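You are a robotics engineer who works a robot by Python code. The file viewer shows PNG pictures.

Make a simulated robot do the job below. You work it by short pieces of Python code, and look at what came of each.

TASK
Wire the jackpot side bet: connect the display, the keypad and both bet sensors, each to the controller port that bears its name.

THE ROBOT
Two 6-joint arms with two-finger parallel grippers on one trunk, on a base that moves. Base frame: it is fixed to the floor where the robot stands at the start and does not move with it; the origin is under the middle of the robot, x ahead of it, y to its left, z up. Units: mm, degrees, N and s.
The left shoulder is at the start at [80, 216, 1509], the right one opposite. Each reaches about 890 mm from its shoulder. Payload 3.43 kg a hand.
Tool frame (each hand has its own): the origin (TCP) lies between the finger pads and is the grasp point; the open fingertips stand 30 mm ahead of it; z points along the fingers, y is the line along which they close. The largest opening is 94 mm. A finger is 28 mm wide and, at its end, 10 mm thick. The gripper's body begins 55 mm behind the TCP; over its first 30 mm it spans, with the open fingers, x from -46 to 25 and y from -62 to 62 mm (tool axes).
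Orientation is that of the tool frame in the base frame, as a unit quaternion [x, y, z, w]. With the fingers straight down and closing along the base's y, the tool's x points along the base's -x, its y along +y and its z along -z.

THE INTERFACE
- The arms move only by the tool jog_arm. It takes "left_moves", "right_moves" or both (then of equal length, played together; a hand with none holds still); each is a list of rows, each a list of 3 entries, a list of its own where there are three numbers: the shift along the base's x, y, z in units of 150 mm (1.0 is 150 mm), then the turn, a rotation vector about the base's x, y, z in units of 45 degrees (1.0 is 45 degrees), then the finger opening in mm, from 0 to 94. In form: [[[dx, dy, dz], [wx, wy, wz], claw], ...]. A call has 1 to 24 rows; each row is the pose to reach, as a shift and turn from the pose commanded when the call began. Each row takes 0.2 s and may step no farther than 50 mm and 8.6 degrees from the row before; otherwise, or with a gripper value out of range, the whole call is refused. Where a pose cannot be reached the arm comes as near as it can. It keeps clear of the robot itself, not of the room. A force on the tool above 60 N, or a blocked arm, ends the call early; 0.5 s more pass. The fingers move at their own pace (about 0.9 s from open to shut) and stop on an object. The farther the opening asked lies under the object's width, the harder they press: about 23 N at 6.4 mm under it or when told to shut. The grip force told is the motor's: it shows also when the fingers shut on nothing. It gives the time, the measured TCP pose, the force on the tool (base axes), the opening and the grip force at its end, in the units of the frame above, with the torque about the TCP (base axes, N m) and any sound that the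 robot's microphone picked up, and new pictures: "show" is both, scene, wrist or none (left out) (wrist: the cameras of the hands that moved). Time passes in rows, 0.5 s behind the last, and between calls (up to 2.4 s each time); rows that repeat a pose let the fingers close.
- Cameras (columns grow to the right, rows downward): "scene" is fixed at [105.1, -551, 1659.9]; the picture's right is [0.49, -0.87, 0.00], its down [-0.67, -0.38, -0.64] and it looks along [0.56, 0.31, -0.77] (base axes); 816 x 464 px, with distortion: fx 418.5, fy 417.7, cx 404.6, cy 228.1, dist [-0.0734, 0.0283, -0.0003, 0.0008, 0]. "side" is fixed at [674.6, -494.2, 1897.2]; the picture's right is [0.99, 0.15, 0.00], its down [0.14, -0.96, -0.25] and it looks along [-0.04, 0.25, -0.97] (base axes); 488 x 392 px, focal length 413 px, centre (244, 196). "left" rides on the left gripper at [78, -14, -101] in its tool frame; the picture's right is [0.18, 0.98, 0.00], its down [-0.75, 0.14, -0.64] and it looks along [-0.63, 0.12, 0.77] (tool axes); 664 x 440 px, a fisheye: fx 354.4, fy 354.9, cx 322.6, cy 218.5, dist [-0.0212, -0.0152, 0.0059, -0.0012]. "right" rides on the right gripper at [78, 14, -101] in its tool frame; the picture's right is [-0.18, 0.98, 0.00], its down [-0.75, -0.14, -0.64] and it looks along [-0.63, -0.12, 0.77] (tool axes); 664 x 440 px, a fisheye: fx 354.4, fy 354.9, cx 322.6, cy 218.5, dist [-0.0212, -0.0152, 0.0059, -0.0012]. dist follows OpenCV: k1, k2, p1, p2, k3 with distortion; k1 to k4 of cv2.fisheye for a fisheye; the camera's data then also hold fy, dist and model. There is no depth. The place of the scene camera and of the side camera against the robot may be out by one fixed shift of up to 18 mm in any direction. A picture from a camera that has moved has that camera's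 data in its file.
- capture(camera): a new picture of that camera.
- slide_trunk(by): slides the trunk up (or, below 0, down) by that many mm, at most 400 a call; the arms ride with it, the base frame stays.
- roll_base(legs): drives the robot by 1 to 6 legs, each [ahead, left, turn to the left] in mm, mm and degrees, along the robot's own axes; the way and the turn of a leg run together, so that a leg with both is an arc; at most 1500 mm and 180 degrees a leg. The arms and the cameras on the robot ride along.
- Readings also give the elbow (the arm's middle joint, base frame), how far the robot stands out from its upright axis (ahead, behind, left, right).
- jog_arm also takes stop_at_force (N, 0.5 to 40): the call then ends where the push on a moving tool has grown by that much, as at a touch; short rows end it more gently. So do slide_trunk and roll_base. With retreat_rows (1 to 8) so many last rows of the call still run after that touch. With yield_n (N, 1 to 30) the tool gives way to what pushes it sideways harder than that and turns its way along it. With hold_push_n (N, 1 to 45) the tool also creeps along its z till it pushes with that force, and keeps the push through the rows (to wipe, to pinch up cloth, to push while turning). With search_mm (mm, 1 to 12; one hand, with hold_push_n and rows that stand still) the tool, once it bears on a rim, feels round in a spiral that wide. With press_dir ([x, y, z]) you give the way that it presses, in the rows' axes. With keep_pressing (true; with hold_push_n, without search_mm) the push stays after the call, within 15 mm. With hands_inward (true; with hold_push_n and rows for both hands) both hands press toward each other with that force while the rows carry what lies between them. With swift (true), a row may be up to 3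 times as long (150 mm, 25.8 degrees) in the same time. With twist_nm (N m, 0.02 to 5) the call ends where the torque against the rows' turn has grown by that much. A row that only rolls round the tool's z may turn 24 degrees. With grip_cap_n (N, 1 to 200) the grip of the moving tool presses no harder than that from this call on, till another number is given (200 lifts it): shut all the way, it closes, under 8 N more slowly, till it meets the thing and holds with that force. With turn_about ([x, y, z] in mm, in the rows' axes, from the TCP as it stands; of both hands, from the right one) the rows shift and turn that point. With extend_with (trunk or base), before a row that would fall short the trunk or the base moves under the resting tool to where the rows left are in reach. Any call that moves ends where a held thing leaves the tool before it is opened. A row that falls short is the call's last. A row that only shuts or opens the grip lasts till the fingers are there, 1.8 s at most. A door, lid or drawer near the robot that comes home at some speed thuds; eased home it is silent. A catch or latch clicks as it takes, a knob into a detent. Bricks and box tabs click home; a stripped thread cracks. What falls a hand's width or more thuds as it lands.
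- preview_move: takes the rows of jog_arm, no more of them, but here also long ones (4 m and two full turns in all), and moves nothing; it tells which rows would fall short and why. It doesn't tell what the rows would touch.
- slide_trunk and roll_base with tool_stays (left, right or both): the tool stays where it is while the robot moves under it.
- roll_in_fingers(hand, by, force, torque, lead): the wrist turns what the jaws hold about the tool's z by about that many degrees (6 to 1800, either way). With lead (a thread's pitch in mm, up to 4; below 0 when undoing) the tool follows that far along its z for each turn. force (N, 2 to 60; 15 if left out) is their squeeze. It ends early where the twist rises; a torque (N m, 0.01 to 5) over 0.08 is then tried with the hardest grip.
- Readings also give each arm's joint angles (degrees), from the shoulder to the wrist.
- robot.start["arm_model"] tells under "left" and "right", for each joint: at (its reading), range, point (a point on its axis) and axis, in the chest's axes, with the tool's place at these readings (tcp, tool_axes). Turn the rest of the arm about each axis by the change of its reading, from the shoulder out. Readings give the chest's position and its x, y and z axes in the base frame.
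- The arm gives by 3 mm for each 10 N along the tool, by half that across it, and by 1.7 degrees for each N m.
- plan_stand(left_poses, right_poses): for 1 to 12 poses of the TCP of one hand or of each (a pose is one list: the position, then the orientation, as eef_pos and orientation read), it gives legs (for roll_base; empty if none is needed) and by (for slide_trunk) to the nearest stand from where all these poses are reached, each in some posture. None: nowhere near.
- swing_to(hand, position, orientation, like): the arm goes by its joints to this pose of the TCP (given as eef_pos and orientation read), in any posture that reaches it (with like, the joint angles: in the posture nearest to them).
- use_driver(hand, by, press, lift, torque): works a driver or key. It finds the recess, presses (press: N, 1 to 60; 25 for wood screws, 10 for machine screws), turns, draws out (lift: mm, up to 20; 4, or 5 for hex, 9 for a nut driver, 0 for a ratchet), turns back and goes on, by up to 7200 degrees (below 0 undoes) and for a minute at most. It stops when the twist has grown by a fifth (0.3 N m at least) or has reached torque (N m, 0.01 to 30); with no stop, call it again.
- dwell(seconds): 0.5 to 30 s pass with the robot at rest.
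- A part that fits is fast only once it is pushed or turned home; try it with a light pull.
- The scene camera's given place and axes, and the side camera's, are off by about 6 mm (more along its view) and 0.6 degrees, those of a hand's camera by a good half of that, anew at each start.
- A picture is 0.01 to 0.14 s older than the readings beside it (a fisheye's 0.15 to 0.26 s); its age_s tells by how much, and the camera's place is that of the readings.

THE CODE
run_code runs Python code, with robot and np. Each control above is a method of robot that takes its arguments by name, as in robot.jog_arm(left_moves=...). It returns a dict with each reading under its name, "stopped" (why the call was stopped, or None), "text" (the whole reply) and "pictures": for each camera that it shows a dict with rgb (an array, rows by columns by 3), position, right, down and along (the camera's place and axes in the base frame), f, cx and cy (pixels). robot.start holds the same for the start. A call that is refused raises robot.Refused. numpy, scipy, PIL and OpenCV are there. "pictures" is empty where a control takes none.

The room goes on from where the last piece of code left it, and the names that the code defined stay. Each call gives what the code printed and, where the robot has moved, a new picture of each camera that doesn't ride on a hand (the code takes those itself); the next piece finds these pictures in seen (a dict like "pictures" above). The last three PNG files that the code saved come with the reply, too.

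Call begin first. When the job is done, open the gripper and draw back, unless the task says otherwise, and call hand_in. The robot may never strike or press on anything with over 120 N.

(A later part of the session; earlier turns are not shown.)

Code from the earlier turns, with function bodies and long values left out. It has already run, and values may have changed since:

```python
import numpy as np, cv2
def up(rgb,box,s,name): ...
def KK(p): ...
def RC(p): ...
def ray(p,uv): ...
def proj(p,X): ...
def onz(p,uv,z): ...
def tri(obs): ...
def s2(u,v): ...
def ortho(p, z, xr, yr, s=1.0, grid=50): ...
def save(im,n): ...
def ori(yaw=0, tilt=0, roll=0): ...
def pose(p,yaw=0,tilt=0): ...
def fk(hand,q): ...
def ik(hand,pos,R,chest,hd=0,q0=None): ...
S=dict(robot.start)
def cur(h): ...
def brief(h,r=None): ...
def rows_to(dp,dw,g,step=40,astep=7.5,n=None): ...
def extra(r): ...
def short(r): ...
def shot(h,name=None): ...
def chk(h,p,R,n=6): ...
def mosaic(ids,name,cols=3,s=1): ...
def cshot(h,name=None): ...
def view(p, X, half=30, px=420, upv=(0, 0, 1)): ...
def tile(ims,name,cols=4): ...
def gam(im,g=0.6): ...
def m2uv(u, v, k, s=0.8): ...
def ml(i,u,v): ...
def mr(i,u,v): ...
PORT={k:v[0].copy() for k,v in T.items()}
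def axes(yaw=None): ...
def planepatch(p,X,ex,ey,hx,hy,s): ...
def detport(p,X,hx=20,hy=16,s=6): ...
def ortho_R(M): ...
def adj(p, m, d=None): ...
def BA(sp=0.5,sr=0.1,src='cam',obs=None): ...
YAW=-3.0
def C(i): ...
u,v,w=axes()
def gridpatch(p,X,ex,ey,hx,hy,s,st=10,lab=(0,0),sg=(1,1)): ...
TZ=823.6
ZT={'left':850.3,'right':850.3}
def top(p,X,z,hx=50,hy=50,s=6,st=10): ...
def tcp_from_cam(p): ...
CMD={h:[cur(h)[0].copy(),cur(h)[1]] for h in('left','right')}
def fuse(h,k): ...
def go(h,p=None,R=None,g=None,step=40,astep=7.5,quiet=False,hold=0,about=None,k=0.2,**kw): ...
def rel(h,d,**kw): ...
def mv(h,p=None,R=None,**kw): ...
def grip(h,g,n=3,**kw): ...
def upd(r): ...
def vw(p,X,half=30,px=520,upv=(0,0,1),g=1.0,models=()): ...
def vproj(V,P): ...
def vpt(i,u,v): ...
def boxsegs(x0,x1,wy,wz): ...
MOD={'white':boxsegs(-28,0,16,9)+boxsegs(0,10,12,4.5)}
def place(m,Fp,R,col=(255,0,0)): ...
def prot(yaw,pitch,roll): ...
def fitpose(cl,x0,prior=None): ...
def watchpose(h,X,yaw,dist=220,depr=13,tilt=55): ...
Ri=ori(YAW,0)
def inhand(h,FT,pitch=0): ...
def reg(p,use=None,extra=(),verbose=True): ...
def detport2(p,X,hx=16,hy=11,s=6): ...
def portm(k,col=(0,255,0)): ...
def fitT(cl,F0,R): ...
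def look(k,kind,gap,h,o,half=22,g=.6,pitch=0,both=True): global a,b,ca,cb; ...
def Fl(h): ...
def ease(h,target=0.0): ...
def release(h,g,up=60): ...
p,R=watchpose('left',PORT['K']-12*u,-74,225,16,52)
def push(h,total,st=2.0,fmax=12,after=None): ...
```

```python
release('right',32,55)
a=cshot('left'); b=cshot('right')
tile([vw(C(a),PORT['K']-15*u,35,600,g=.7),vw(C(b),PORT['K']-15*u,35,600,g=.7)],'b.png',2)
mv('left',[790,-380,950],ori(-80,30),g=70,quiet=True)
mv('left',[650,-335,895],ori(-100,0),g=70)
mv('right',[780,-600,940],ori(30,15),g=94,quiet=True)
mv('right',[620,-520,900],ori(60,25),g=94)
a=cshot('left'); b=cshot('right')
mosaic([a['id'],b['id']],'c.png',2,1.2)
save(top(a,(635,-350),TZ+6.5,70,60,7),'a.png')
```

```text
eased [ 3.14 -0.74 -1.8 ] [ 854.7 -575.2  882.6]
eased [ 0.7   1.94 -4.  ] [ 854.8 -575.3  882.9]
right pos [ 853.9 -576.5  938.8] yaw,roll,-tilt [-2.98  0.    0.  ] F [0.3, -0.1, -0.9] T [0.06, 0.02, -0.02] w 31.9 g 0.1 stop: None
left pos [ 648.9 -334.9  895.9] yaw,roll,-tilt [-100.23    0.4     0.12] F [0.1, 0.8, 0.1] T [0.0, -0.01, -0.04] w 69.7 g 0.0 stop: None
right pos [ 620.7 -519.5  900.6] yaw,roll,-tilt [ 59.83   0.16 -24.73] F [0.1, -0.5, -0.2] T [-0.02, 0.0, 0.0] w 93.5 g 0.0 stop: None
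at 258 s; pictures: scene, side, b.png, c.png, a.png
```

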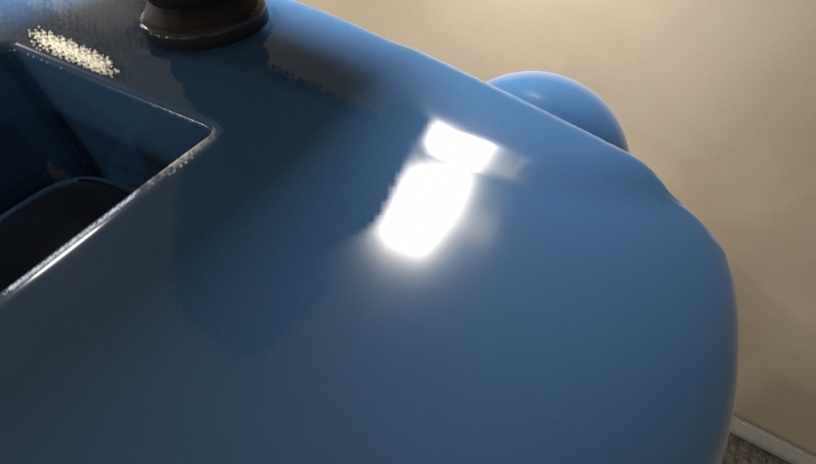

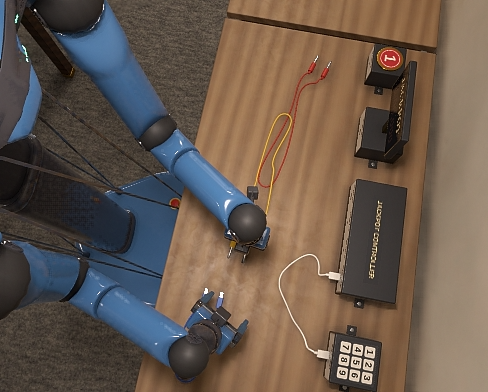

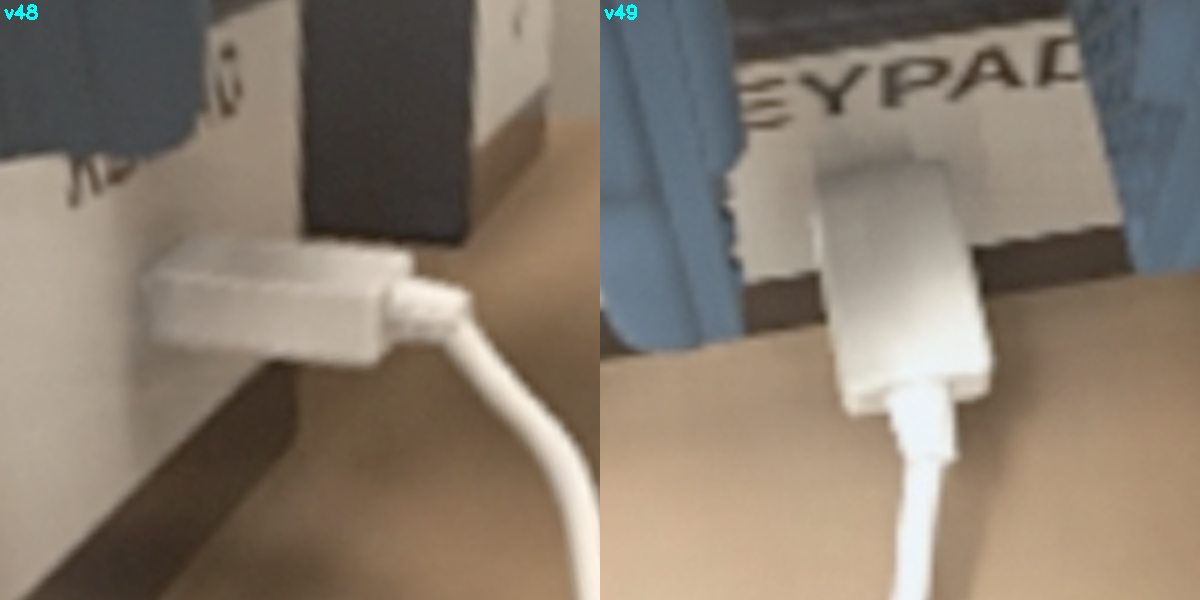

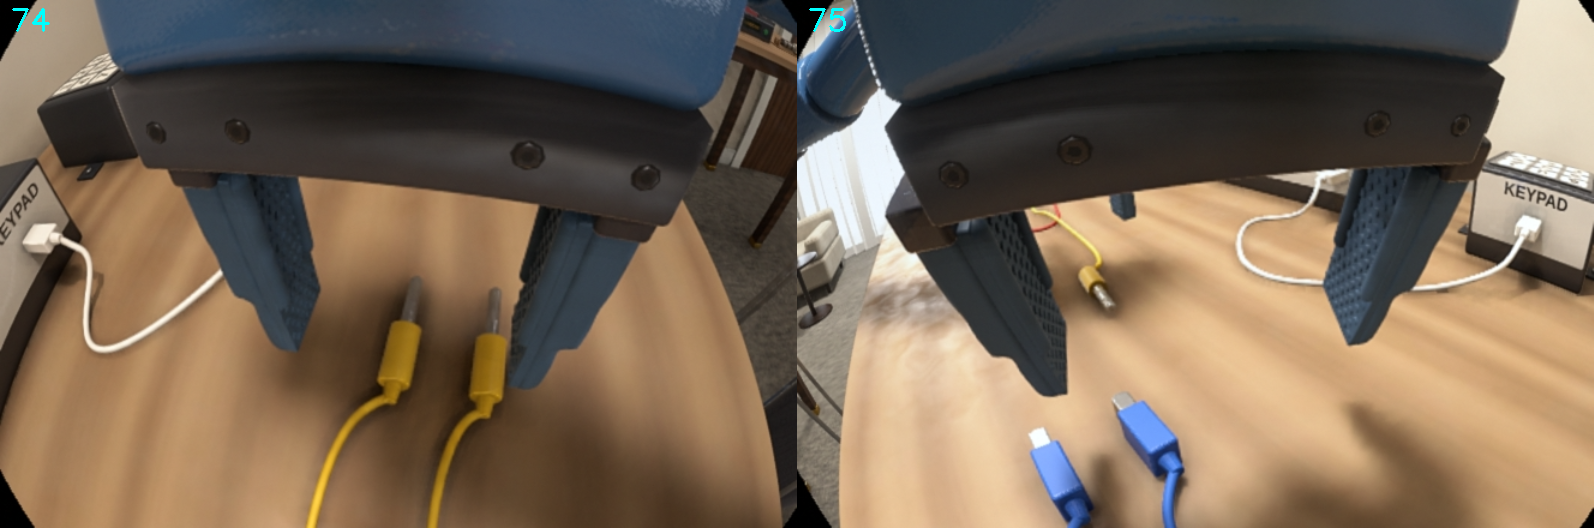

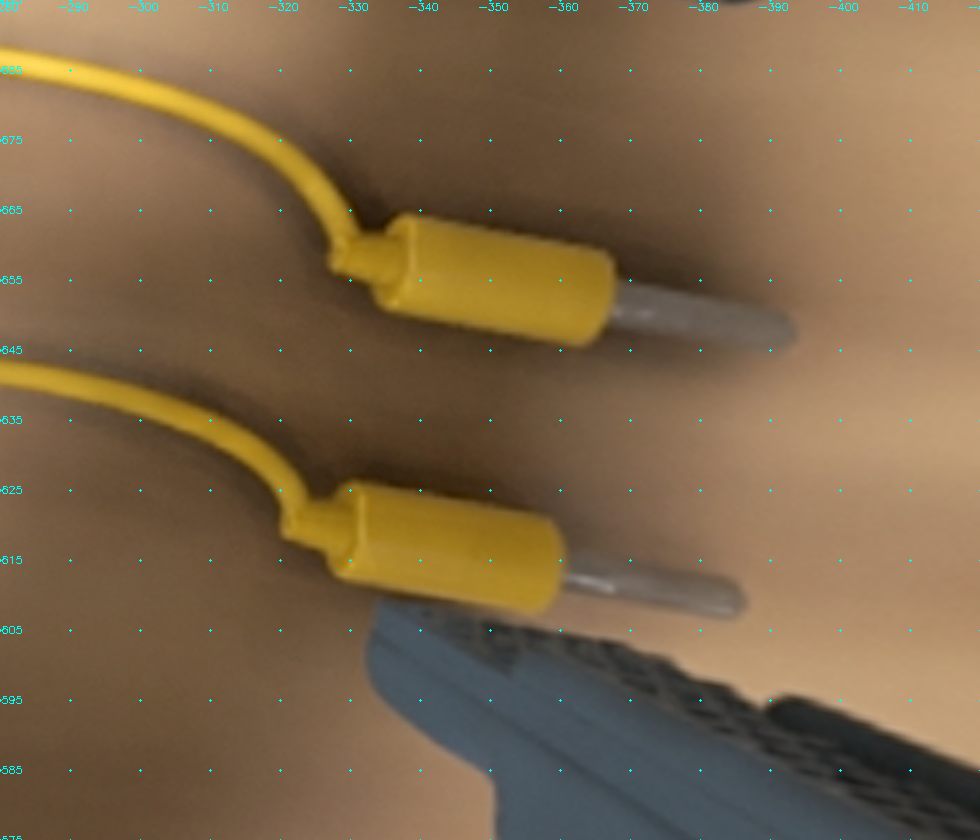

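```python
def circ(x,r,n=16): 
    c=[np.array([x,r*np.cos(t),r*np.sin(t)]) for t in np.linspace(0,2*np.pi,n,endpoint=False)]; return [(c[i],c[(i+1)%n]) for i in range(n)]
MOD['jack']=circ(-28,6.9)+circ(0,6.9)+circ(0,3.17)+circ(26,3.17)+circ(30,1.0)+[(np.array([-28,0,0.]),np.array([30,0,0.]))]
def pick(h,Fp,yaw,back,g,dz=1.2):
    e=prot(yaw,0,0).apply([1,0,0]); p=np.array(Fp,float)-back*e
    mv(h,[p[0],p[1],872],ori(yaw,0),g=g,quiet=True)
    mv(h,[p[0],p[1],ZT[h]+dz],ori(yaw,0),g=g,step=4,stop_at_force=5)
    a=cshot(h); return a
mv('right',[680,-560,930],ori(60,25),quiet=True)
Fp=np.array([652.4,-364.5,TZ+7]); a=pick('left',Fp,-100,19,28)
grip('left',0); b=cshot('left')
FT=CMD['left'][1].inv().apply(Fp-CMD['left'][0]); print(FT)
rel('left',[0,0,35],step=8)
c=cshot('left')
tile([vw(C(a),Fp,40,520),vw(C(b),Fp,40,520),vw(C(c),Fp+[0,0,35],40,520)],'a.png',3)
```

```text
left pos [ 656.2 -346.3  850.7] yaw,roll,-tilt [-100.23   -0.01    0.16] F [0.7, 0.4, 0.9] T [-0.02, -0.02, -0.02] w 27.6 g 0.1 stop: None
left pos [ 656.4 -346.7  850.5] yaw,roll,-tilt [-99.66  -0.09   0.07] F [0.6, -0.5, 0.2] T [-0.02, 0.0, -0.02] w 12.4 g 22.7 stop: None
[-18.93  -0.1   20.73]
left pos [ 656.1 -346.6  886.7] yaw,roll,-tilt [-99.66   0.09  -0.07] F [-1.0, 0.6, 0.2] T [0.01, -0.01, -0.02] w 12.4 g 22.9 stop: None
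at 266 s; pictures: scene, side, a.png
```

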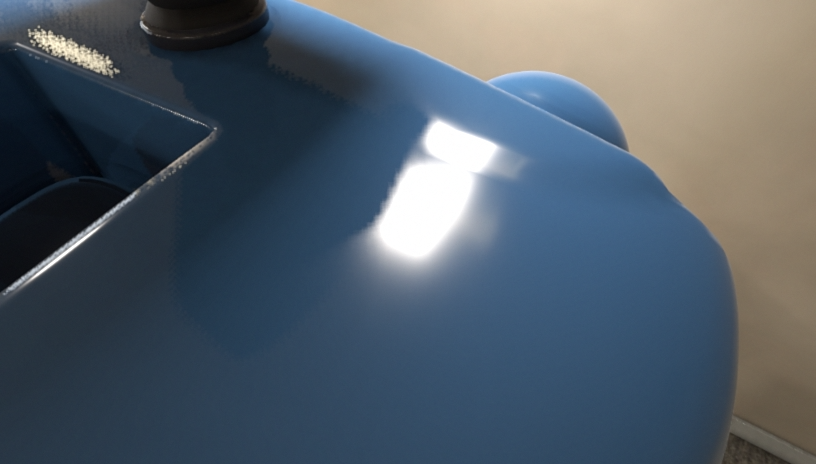

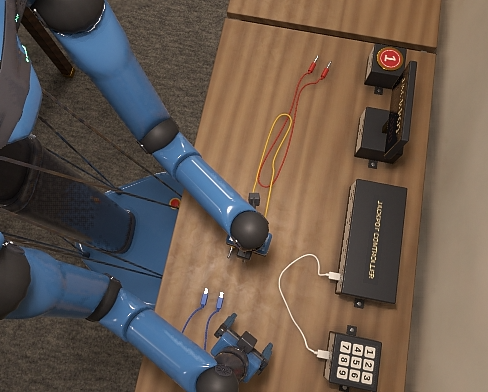

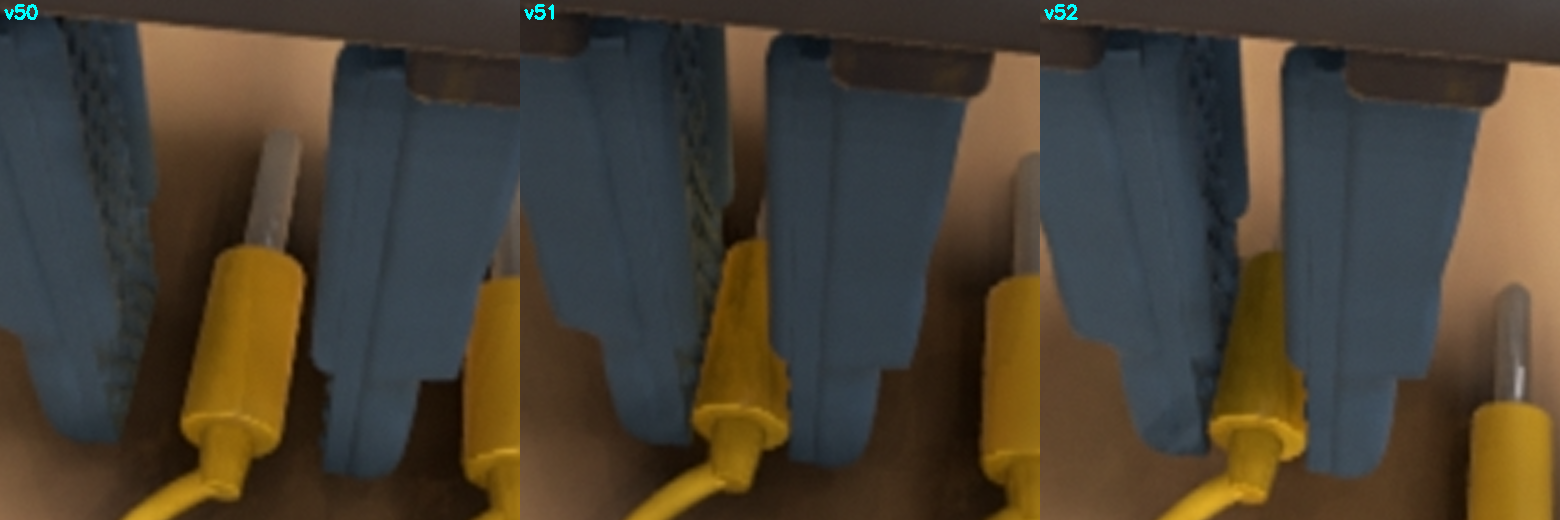

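```python
MOD['jack']=circ(-28,6.5)+circ(0,6.5)+circ(0,3.17)+circ(26,3.17)+circ(30,1.0)+[(np.array([-28,0,0.]),np.array([30,0,0.]))]
FT=np.array([-19.5,0,20.7])
mv('left',[760,-310,895],ori(-30,0),step=15,astep=5,quiet=True)
mv('left',PORT['c2']-45*u-Ri.apply(FT),Ri,step=15,astep=5)
p,R=watchpose('right',PORT['c2']-20*u,72,230,15,53); print(p,chk('right',p,R))
mv('right',p+[-50,-50,25],R,g=0,quiet=True); mv('right',p,R)
look('c2','jack',45,'left','right',35)
mosaic([a['id'],b['id']],'b.png',2,1.2)
```

```text
left pos [ 830.5 -318.4  884.8] yaw,roll,-tilt [-3.21 -0.    0.11] F [-0.5, 0.0, 0.5] T [-0.04, 0.01, -0.02] w 12.5 g 23.1 stop: None
[ 858.76 -415.89  923.83] (0, np.float64(1008.0), array([  8.,  21.,  77.,  52., -87., -78.]))
right pos [ 857.8 -416.9  921.9] yaw,roll,-tilt [ 72.14  -0.07 -53.14] F [-0.4, -0.3, 0.6] T [0.0, 0.01, -0.01] w 0.0 g 17.6 stop: None
reg 79 ['c2'] [-1.38  0.55 -0.07  0.01  0.03  0.13] res [ 0.09 -0.02]
reg 80 [] [0. 0. 0. 0. 0. 0.] res []
at 275 s; pictures: scene, side, a.png, b.png
```

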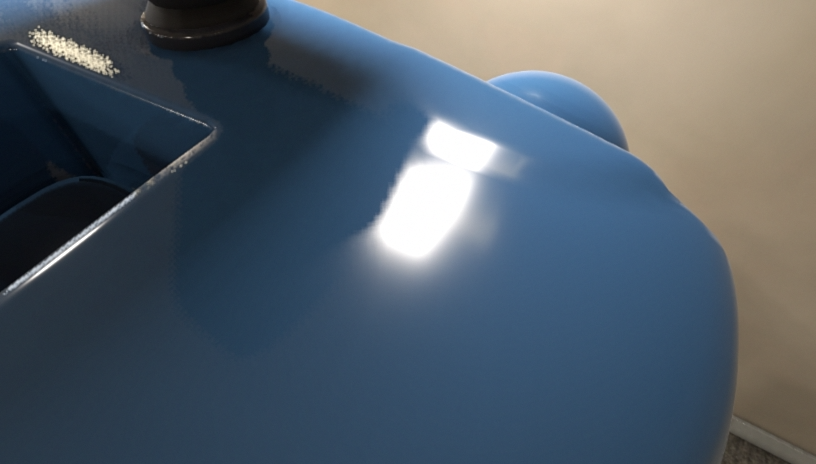

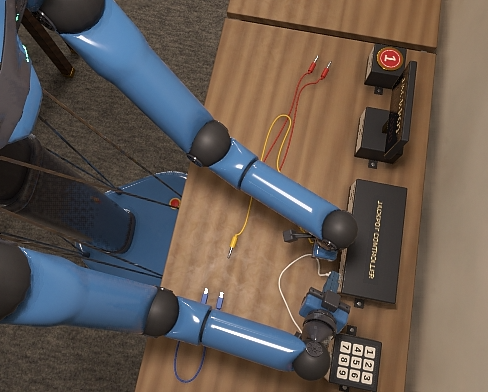

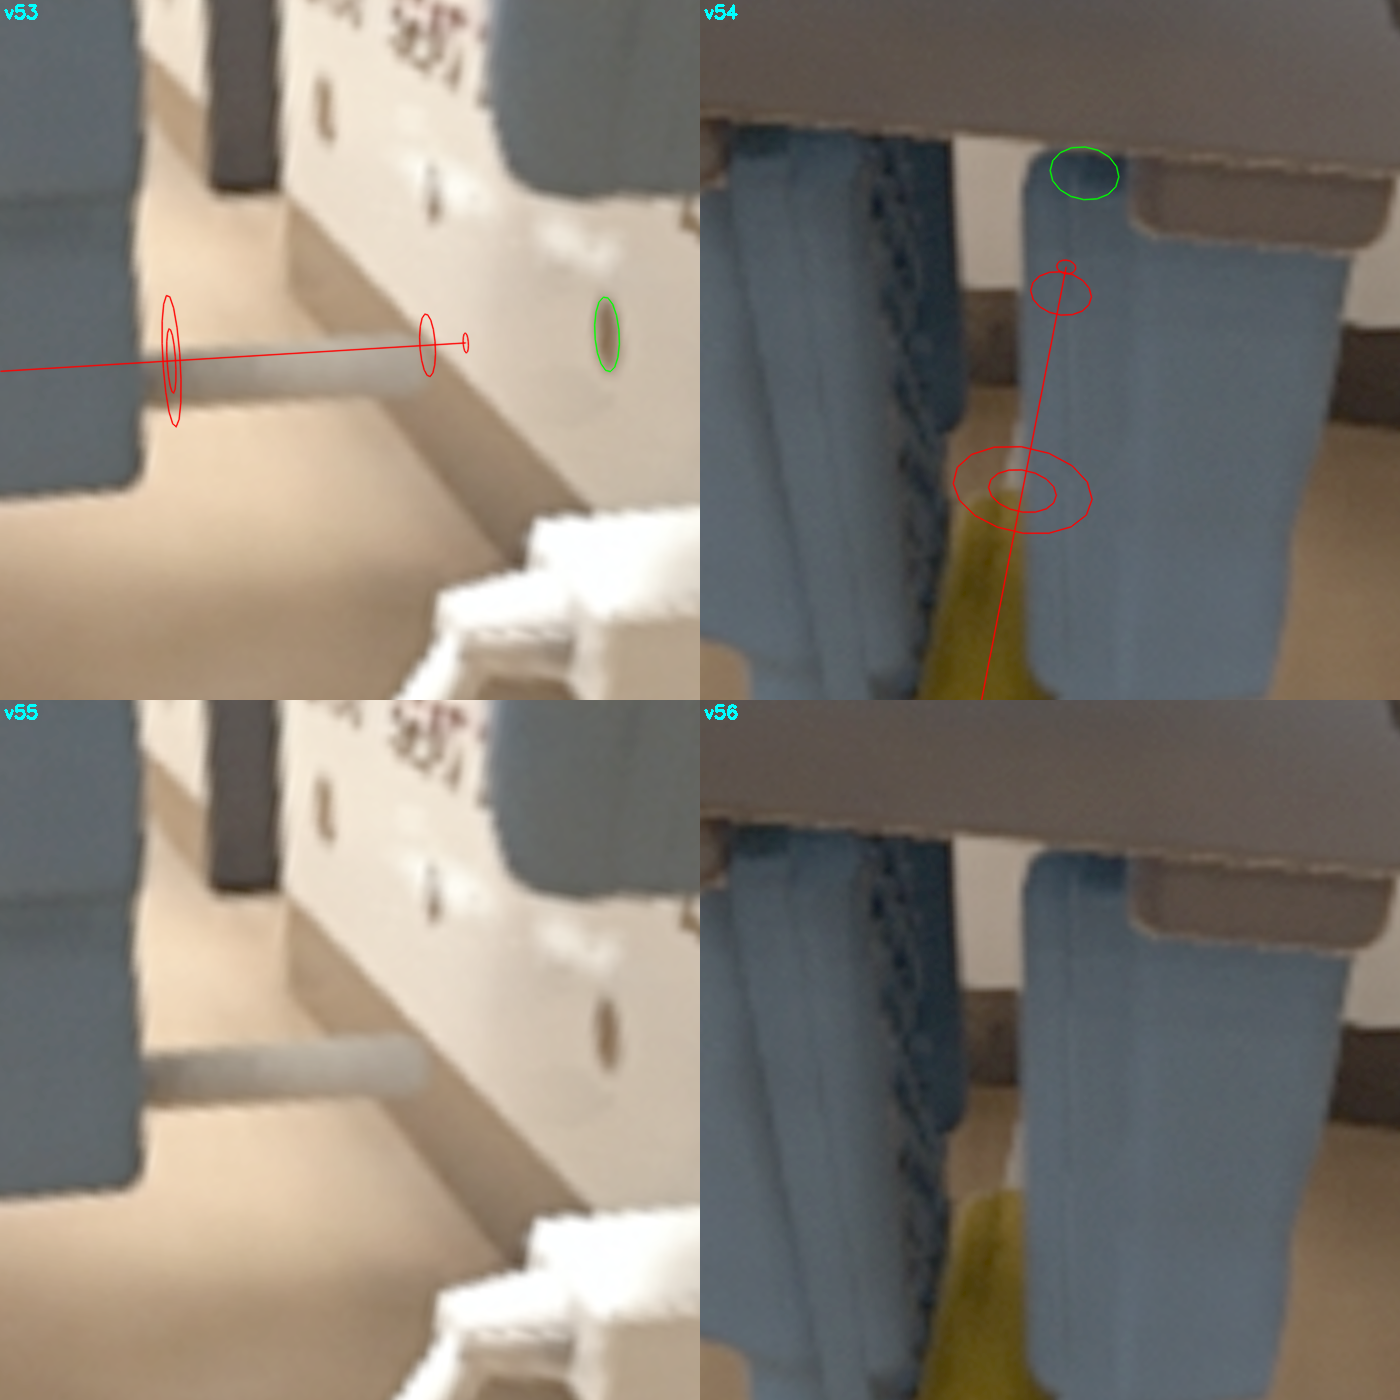

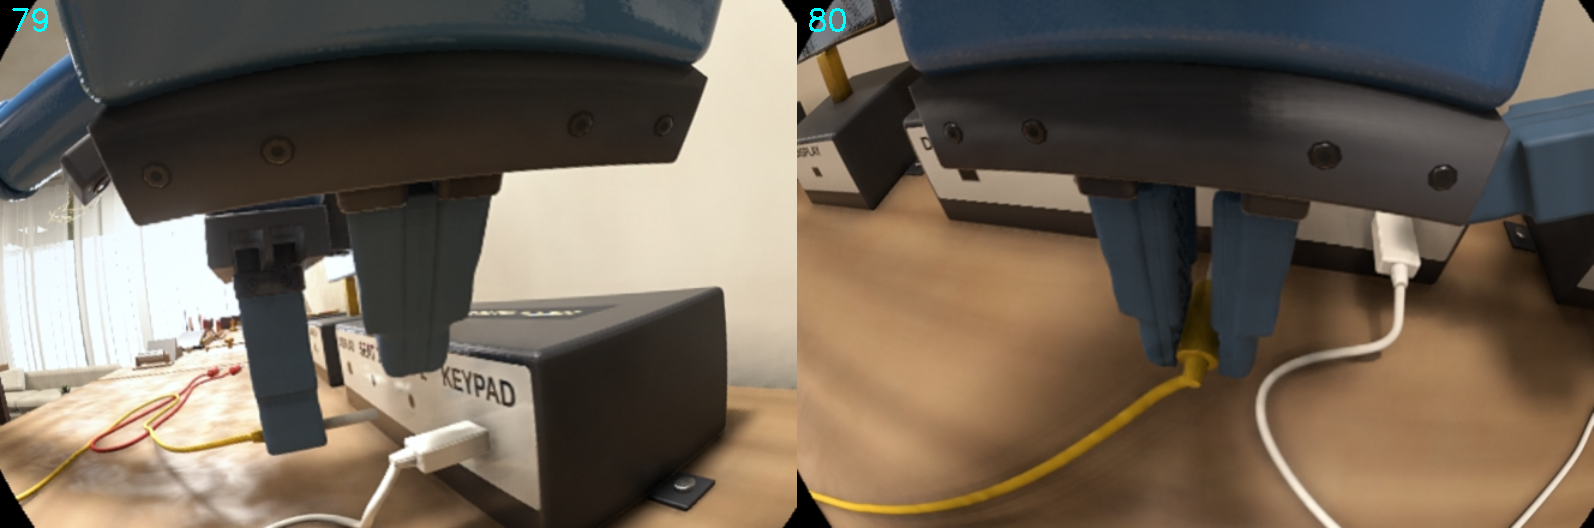

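```python
rel('left',14*u+2.1*w,step=3)
look('c2','jack',34,'left','right',25)
```

```text
left pos [ 842.7 -319.5  886.1] yaw,roll,-tilt [-2.86  0.11  0.12] F [-0.3, 0.5, -0.9] T [0.04, -0.01, 0.02] w 12.4 g 23.2 stop: None
reg 81 ['c2'] [-1.46  0.67  0.2   0.03  0.03  0.14] res [ 0.1 -0. ]
reg 82 ['cD', 'c1'] [-0.6   0.37 -0.25  0.02  0.04  0.03] res [ 0.02  0.03  0.01 -0.06]
at 278 s; pictures: scene, side, a.png
```

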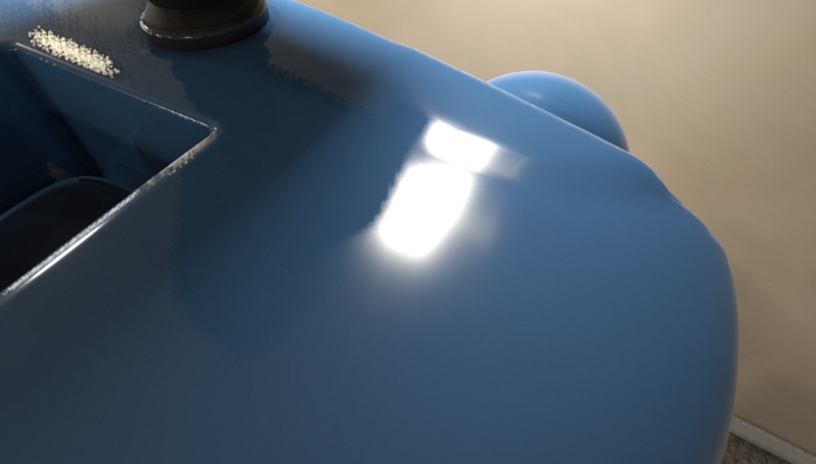

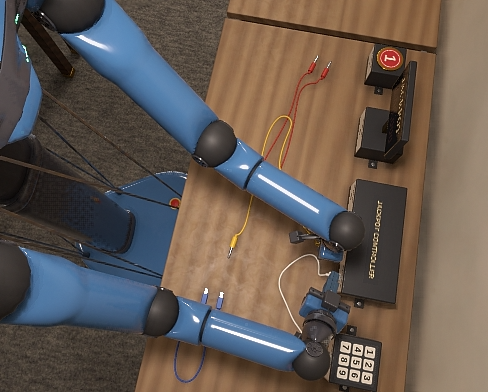

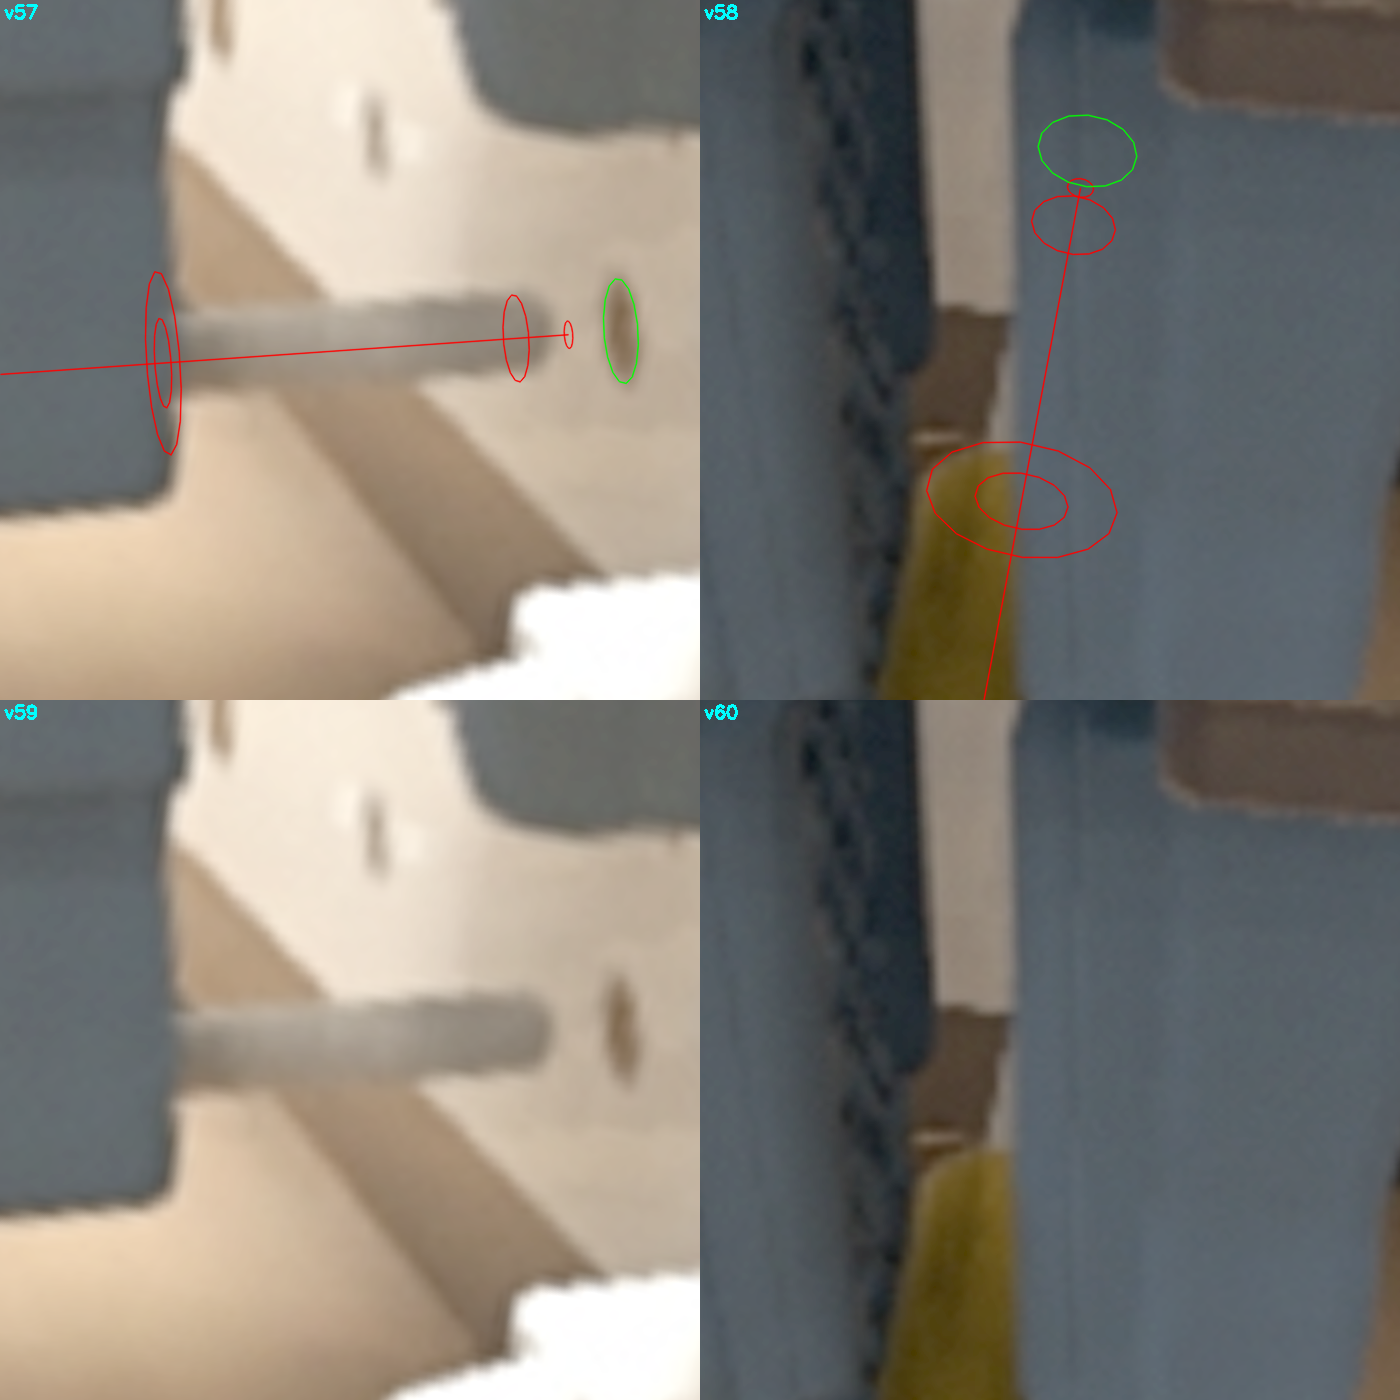

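```python
rel('left',-0.3*w,quiet=True)
print(push('left',12,2,7))
if np.linalg.norm(Fl('left'))<6: print(push('left',36,2.5,20,after=14))
look('c2','jack',0,'left','right',25)
```

```text
cmd 2.0 meas 3.0 F [ 0.01 -0.1   0.1 ] T [0.0, -0.03, 0.0] w 12.4
cmd 4.0 meas 4.2 F [0.94 1.15 0.4 ] T [0.01, -0.01, -0.01] w 12.4
cmd 6.0 meas 7.7 F [-0.11  0.19 -0.2 ] T [0.01, -0.01, 0.06] w 12.4
cmd 8.0 meas 8.1 F [ 0.48  0.33 -1.2 ] T [0.04, -0.02, 0.0] w 12.4
cmd 10.0 meas 9.6 F [ 0.03 -0.5   1.  ] T [0.0, 0.0, 0.02] w 12.4
cmd 12.0 meas 12.1 F [-1.37  1.33  1.2 ] T [0.02, -0.02, 0.03] w 12.4
False
cmd 2.5 meas 2.3 F [-1.57 -0.58  0.7 ] T [0.0, -0.09, 0.01] w 12.4
cmd 5.0 meas 4.9 F [-2.89 -0.35  0.9 ] T [-0.01, 0.07, -0.03] w 12.4
cmd 7.5 meas 5.9 F [-4.4  -0.13  1.6 ] T [0.03, 0.04, -0.03] w 12.4
cmd 10.0 meas 8.2 F [-3.32 -1.58  2.  ] T [0.0, 0.01, -0.04] w 12.4
cmd 12.5 meas 11.2 F [-5.76 -1.    0.7 ] T [0.01, 0.04, -0.03] w 12.4
cmd 15.0 meas 13.0 F [-7.44  0.51  2.1 ] T [0.03, 0.1, -0.02] w 12.4
cmd 17.5 meas 13.7 F [-10.47  -0.85   2.5 ] T [-0.02, 0.14, -0.03] w 12.4
cmd 20.0 meas 16.5 F [-8.78 -0.56  1.2 ] T [0.0, 0.1, -0.02] w 12.4
cmd 22.5 meas 18.8 F [-8.65  0.65  2.  ] T [0.04, 0.14, -0.02] w 12.4
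cmd 25.0 meas 21.7 F [-9.89  1.38  2.1 ] T [0.0, 0.14, 0.03] w 12.4
  >> heard: snap
cmd 27.5 meas 24.2 F [-9.3  -0.19  2.1 ] T [-0.01, 0.16, -0.03] w 12.4
cmd 30.0 meas 24.3 F [-16.33   0.15   4.1 ] T [0.04, 0.01, 0.03] w 12.4
True
reg 83 [] [0. 0. 0. 0. 0. 0.] res []
reg 84 ['cD', 'c1'] [-0.47  1.   -0.27  0.02  0.03  0.02] res [-0.09  0.01  0.11 -0.03]
at 298 s; pictures: scene, side, a.png
```

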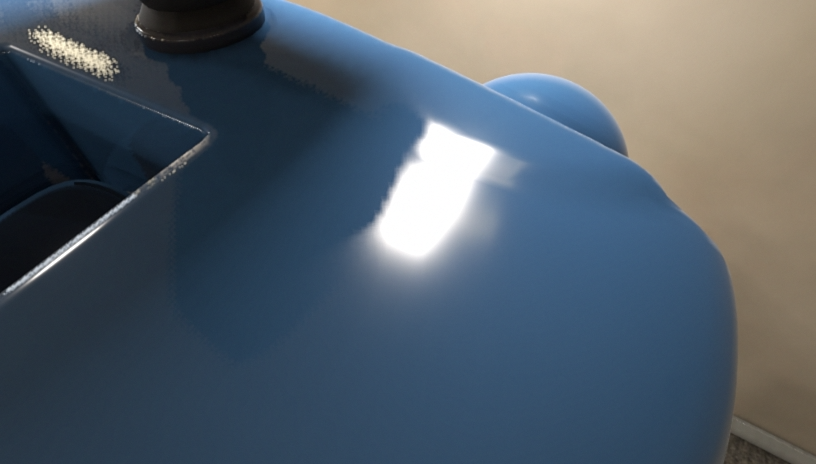

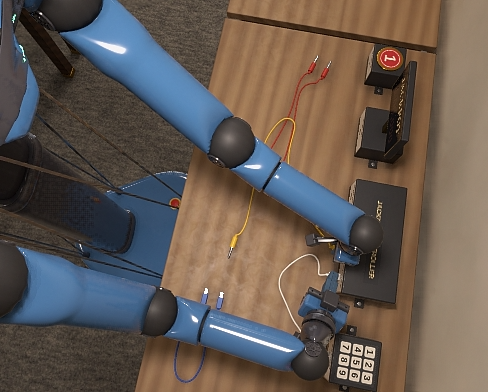

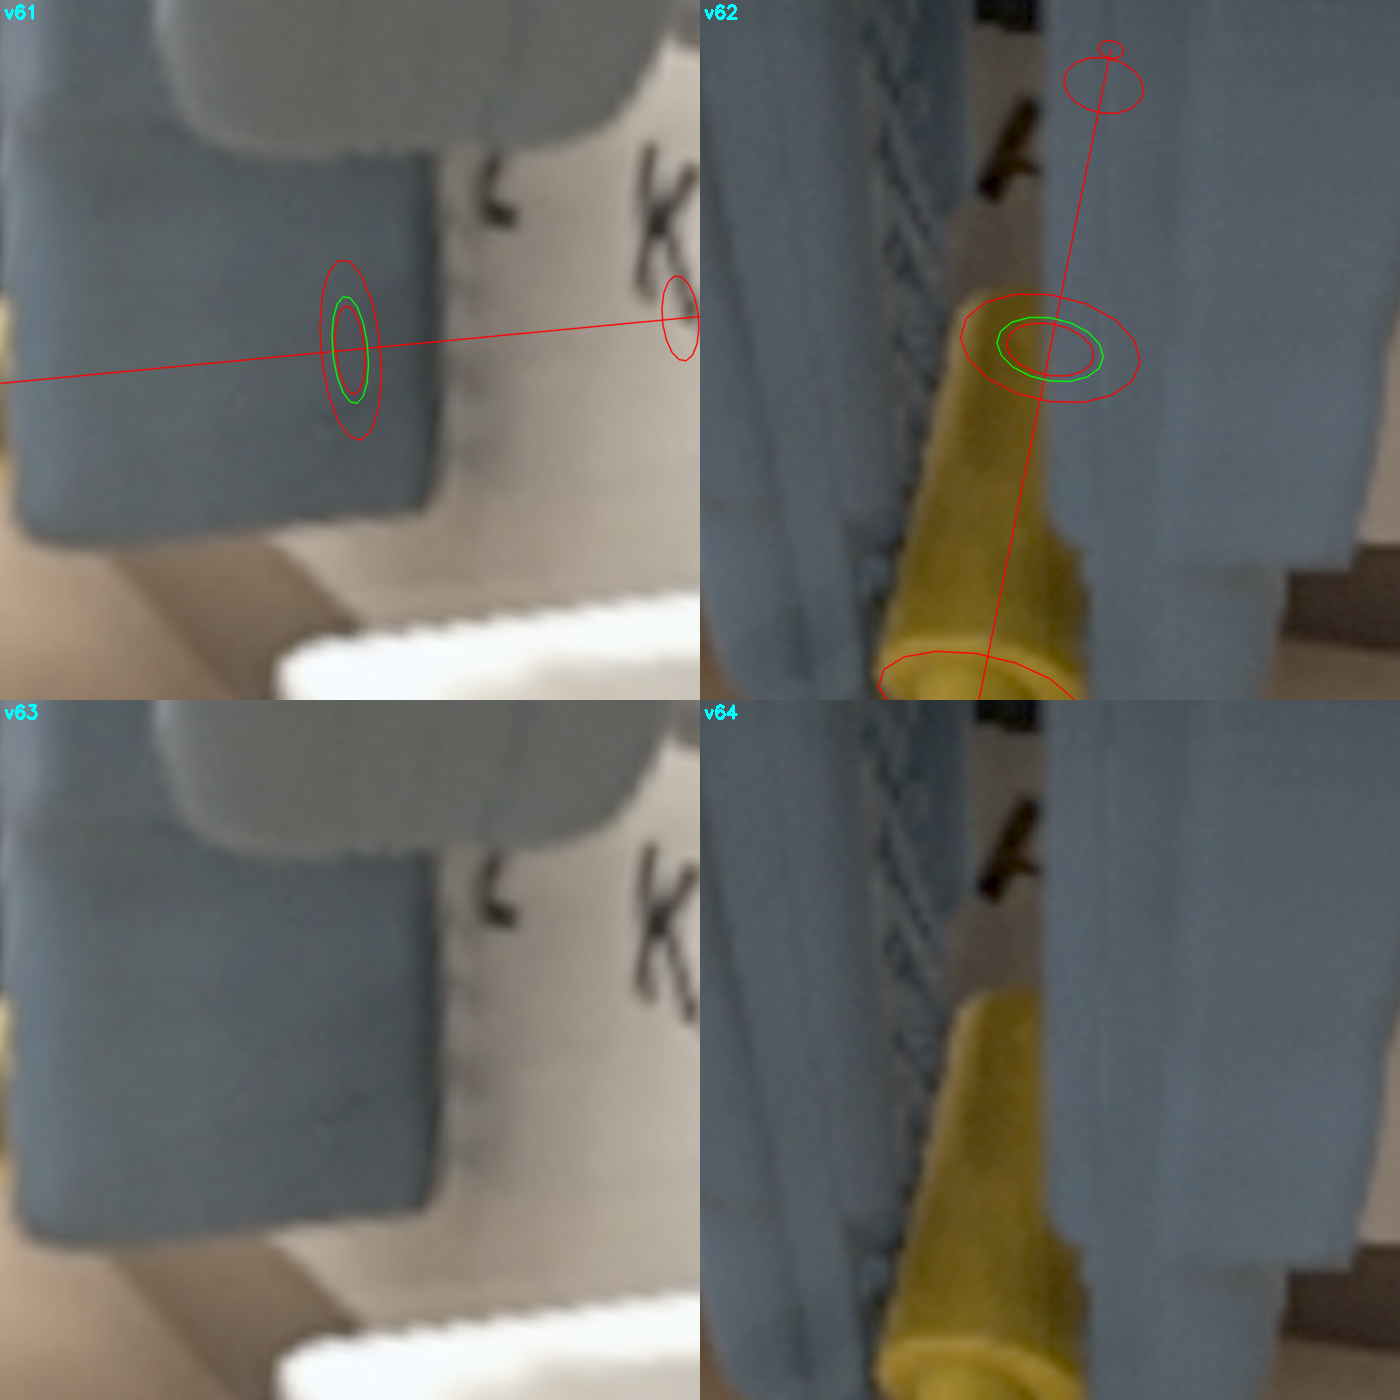

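```python
release('left',28,55)
a=cshot('right'); b=cshot('left')
m=[place('jack',PORT['c2'],prot(YAW,0,0))]
tile([vw(C(a),PORT['c2']-12*u,30,600,g=.8),vw(C(b),PORT['c2']-12*u,30,600,g=.8)],'b.png',2)
mv('right',[790,-480,950],ori(50,35),g=60,quiet=True)
mv('left',[760,-120,950],ori(-10,15),g=60,quiet=True)
print(chk('right',[616,-340,890],ori(-100,0),10))
```

```text
eased [ 3.07 -1.24  0.7 ] [ 879.6 -320.9  885.8]
eased [-0.33  0.48  1.1 ] [ 879.6 -320.9  885.9]
left pos [ 878.4 -322.6  940.4] yaw,roll,-tilt [-2.86 -0.11 -0.12] F [0.0, -0.8, 0.2] T [0.0, 0.0, 0.0] w 27.5 g 0.0 stop: None
(0, np.float64(1004.0), array([ -30.,   -2.,  115.,    0., -113.,  130.]))
at 307 s; pictures: scene, side, b.png
```

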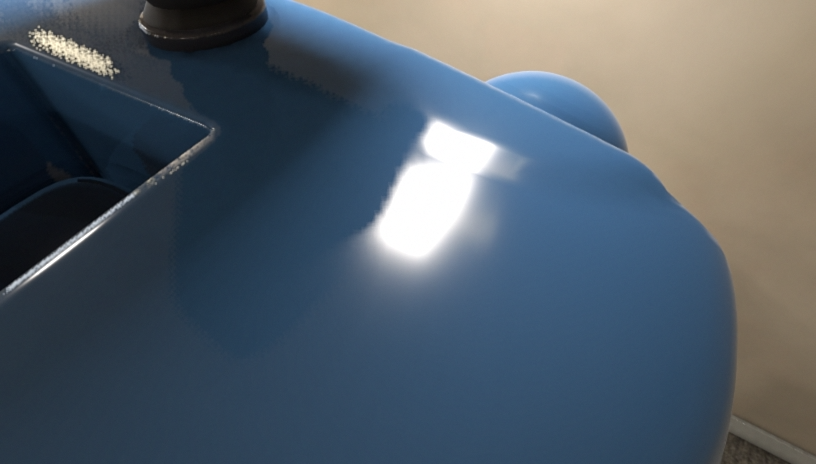

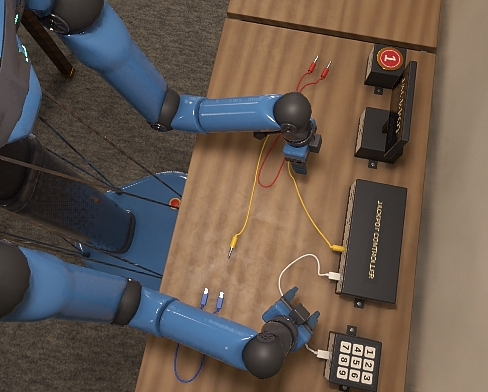

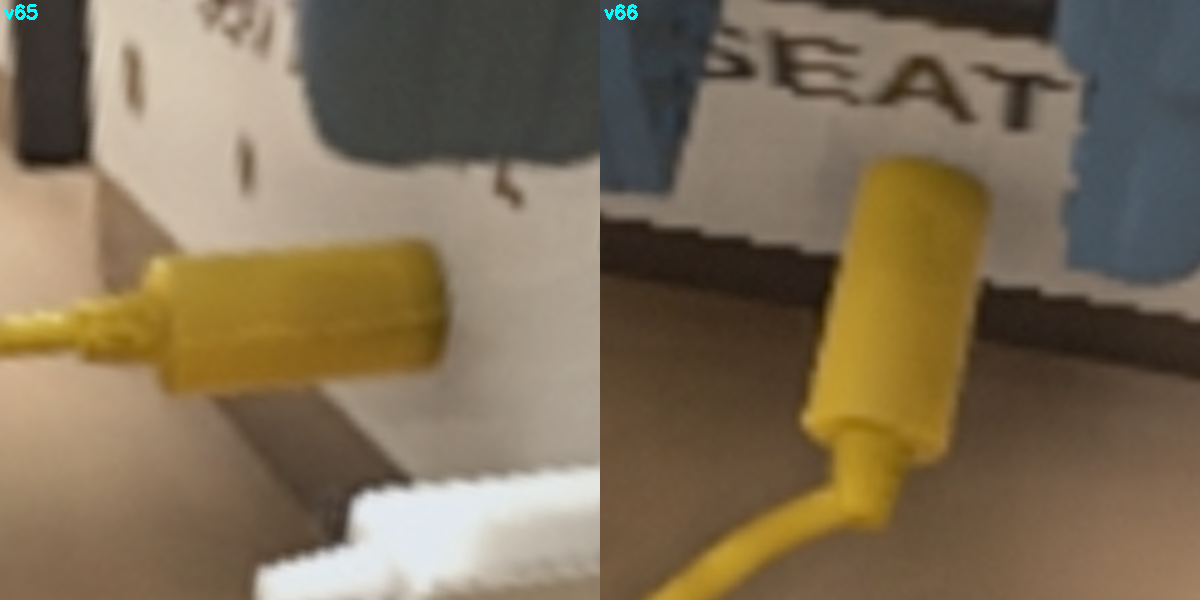

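```python
mv('right',[740,-420,925],ori(-20,10),g=70,quiet=True)
mv('right',[616,-338,888],ori(-100,0),g=70)
a=cshot('right')
save(top(a,(615,-350),TZ+6.5,60,40,8),'a.png')
```

```text
right pos [ 616.3 -337.6  888.3] yaw,roll,-tilt [-100.23    0.18   -0.15] F [0.6, 0.7, -0.2] T [-0.03, -0.01, 0.01] w 70.7 g 0.0 stop: None
at 313 s; pictures: scene, side, a.png
```

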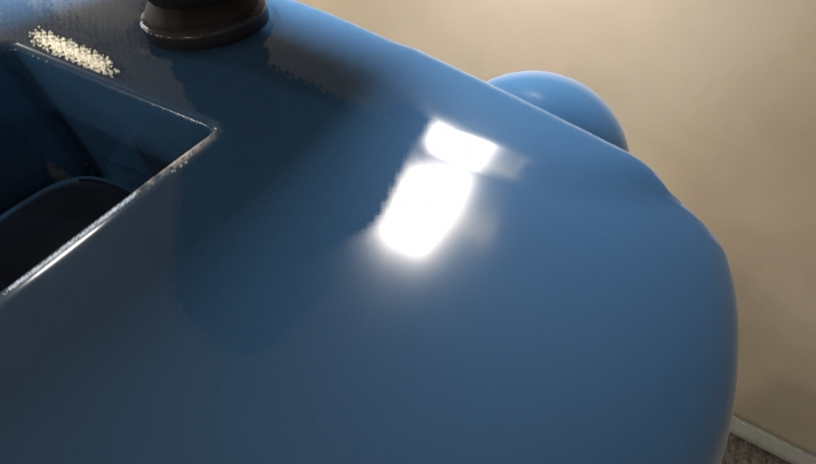

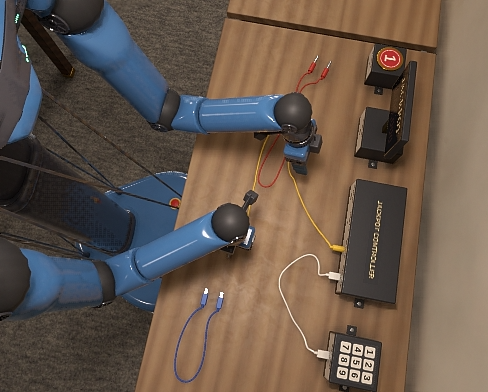

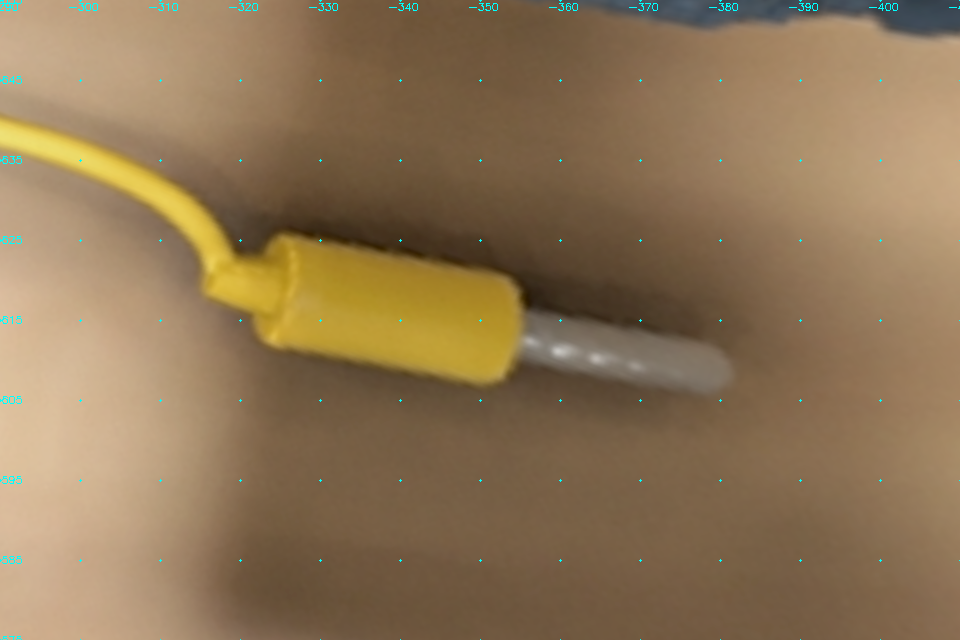

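```python
Fp=np.array([613.8,-352.2,TZ+6.5]); a=pick('right',Fp,-100,20,28,dz=1.5)
grip('right',0); assert 11<S['right_gripper_width']<14
FT=CMD['right'][1].inv().apply(Fp-CMD['right'][0]); FT+= [-1,0,1.5]; print(FT)
rel('right',[0,0,35],step=8,quiet=True)
mv('right',[730,-400,920],ori(-90,0),step=15,astep=5,quiet=True)
mv('right',[770,-620,920],ori(-60,0),step=15,astep=5)
mv('right',[790,-760,905],ori(-10,0),step=15,astep=5)
mv('right',PORT['S2']-45*u-Ri.apply(FT),Ri,step=15,astep=5)
for d in (240,270,300,330):
    p,R=watchpose('left',PORT['S2']-20*u,-78,d,13,55); print(d,p,chk('left',p,R,8))
```

```text
right pos [ 616.5 -332.3  853.1] yaw,roll,-tilt [-99.98  -0.06  -0.25] F [0.2, -0.1, 0.9] T [0.02, 0.04, 0.03] w 27.7 g 0.1 stop: None
right pos [ 616.5 -332.8  852.8] yaw,roll,-tilt [-99.98  -0.01   0.16] F [0.1, -0.4, 0.3] T [0.01, 0.01, 0.01] w 12.8 g 22.3 stop: None
[-20.99   0.16  23.48]
Traceback (most recent call last):
  File "code51", line 6, in <module>
    mv('right',[730,-400,920],ori(-90,0),step=15,astep=5,quiet=True)
    ~~^^^^^^^^^^^^^^^^^^^^^^^^^^^^^^^^^^^^^^^^^^^^^^^^^^^^^^^^^^^^^^
  File "code19", line 28, in mv
    assert e<1.5 and ez>915,('unreachable',h,p,e,ez,x)
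           ^^^^^^^^^^^^^^^^
AssertionError: ('unreachable', 'right', [730, -400, 920], 2.4, np.float64(1006.0), array([ -14.,   12.,  104.,    0., -115.,  105.]))
at 318 s; pictures: scene, side
```

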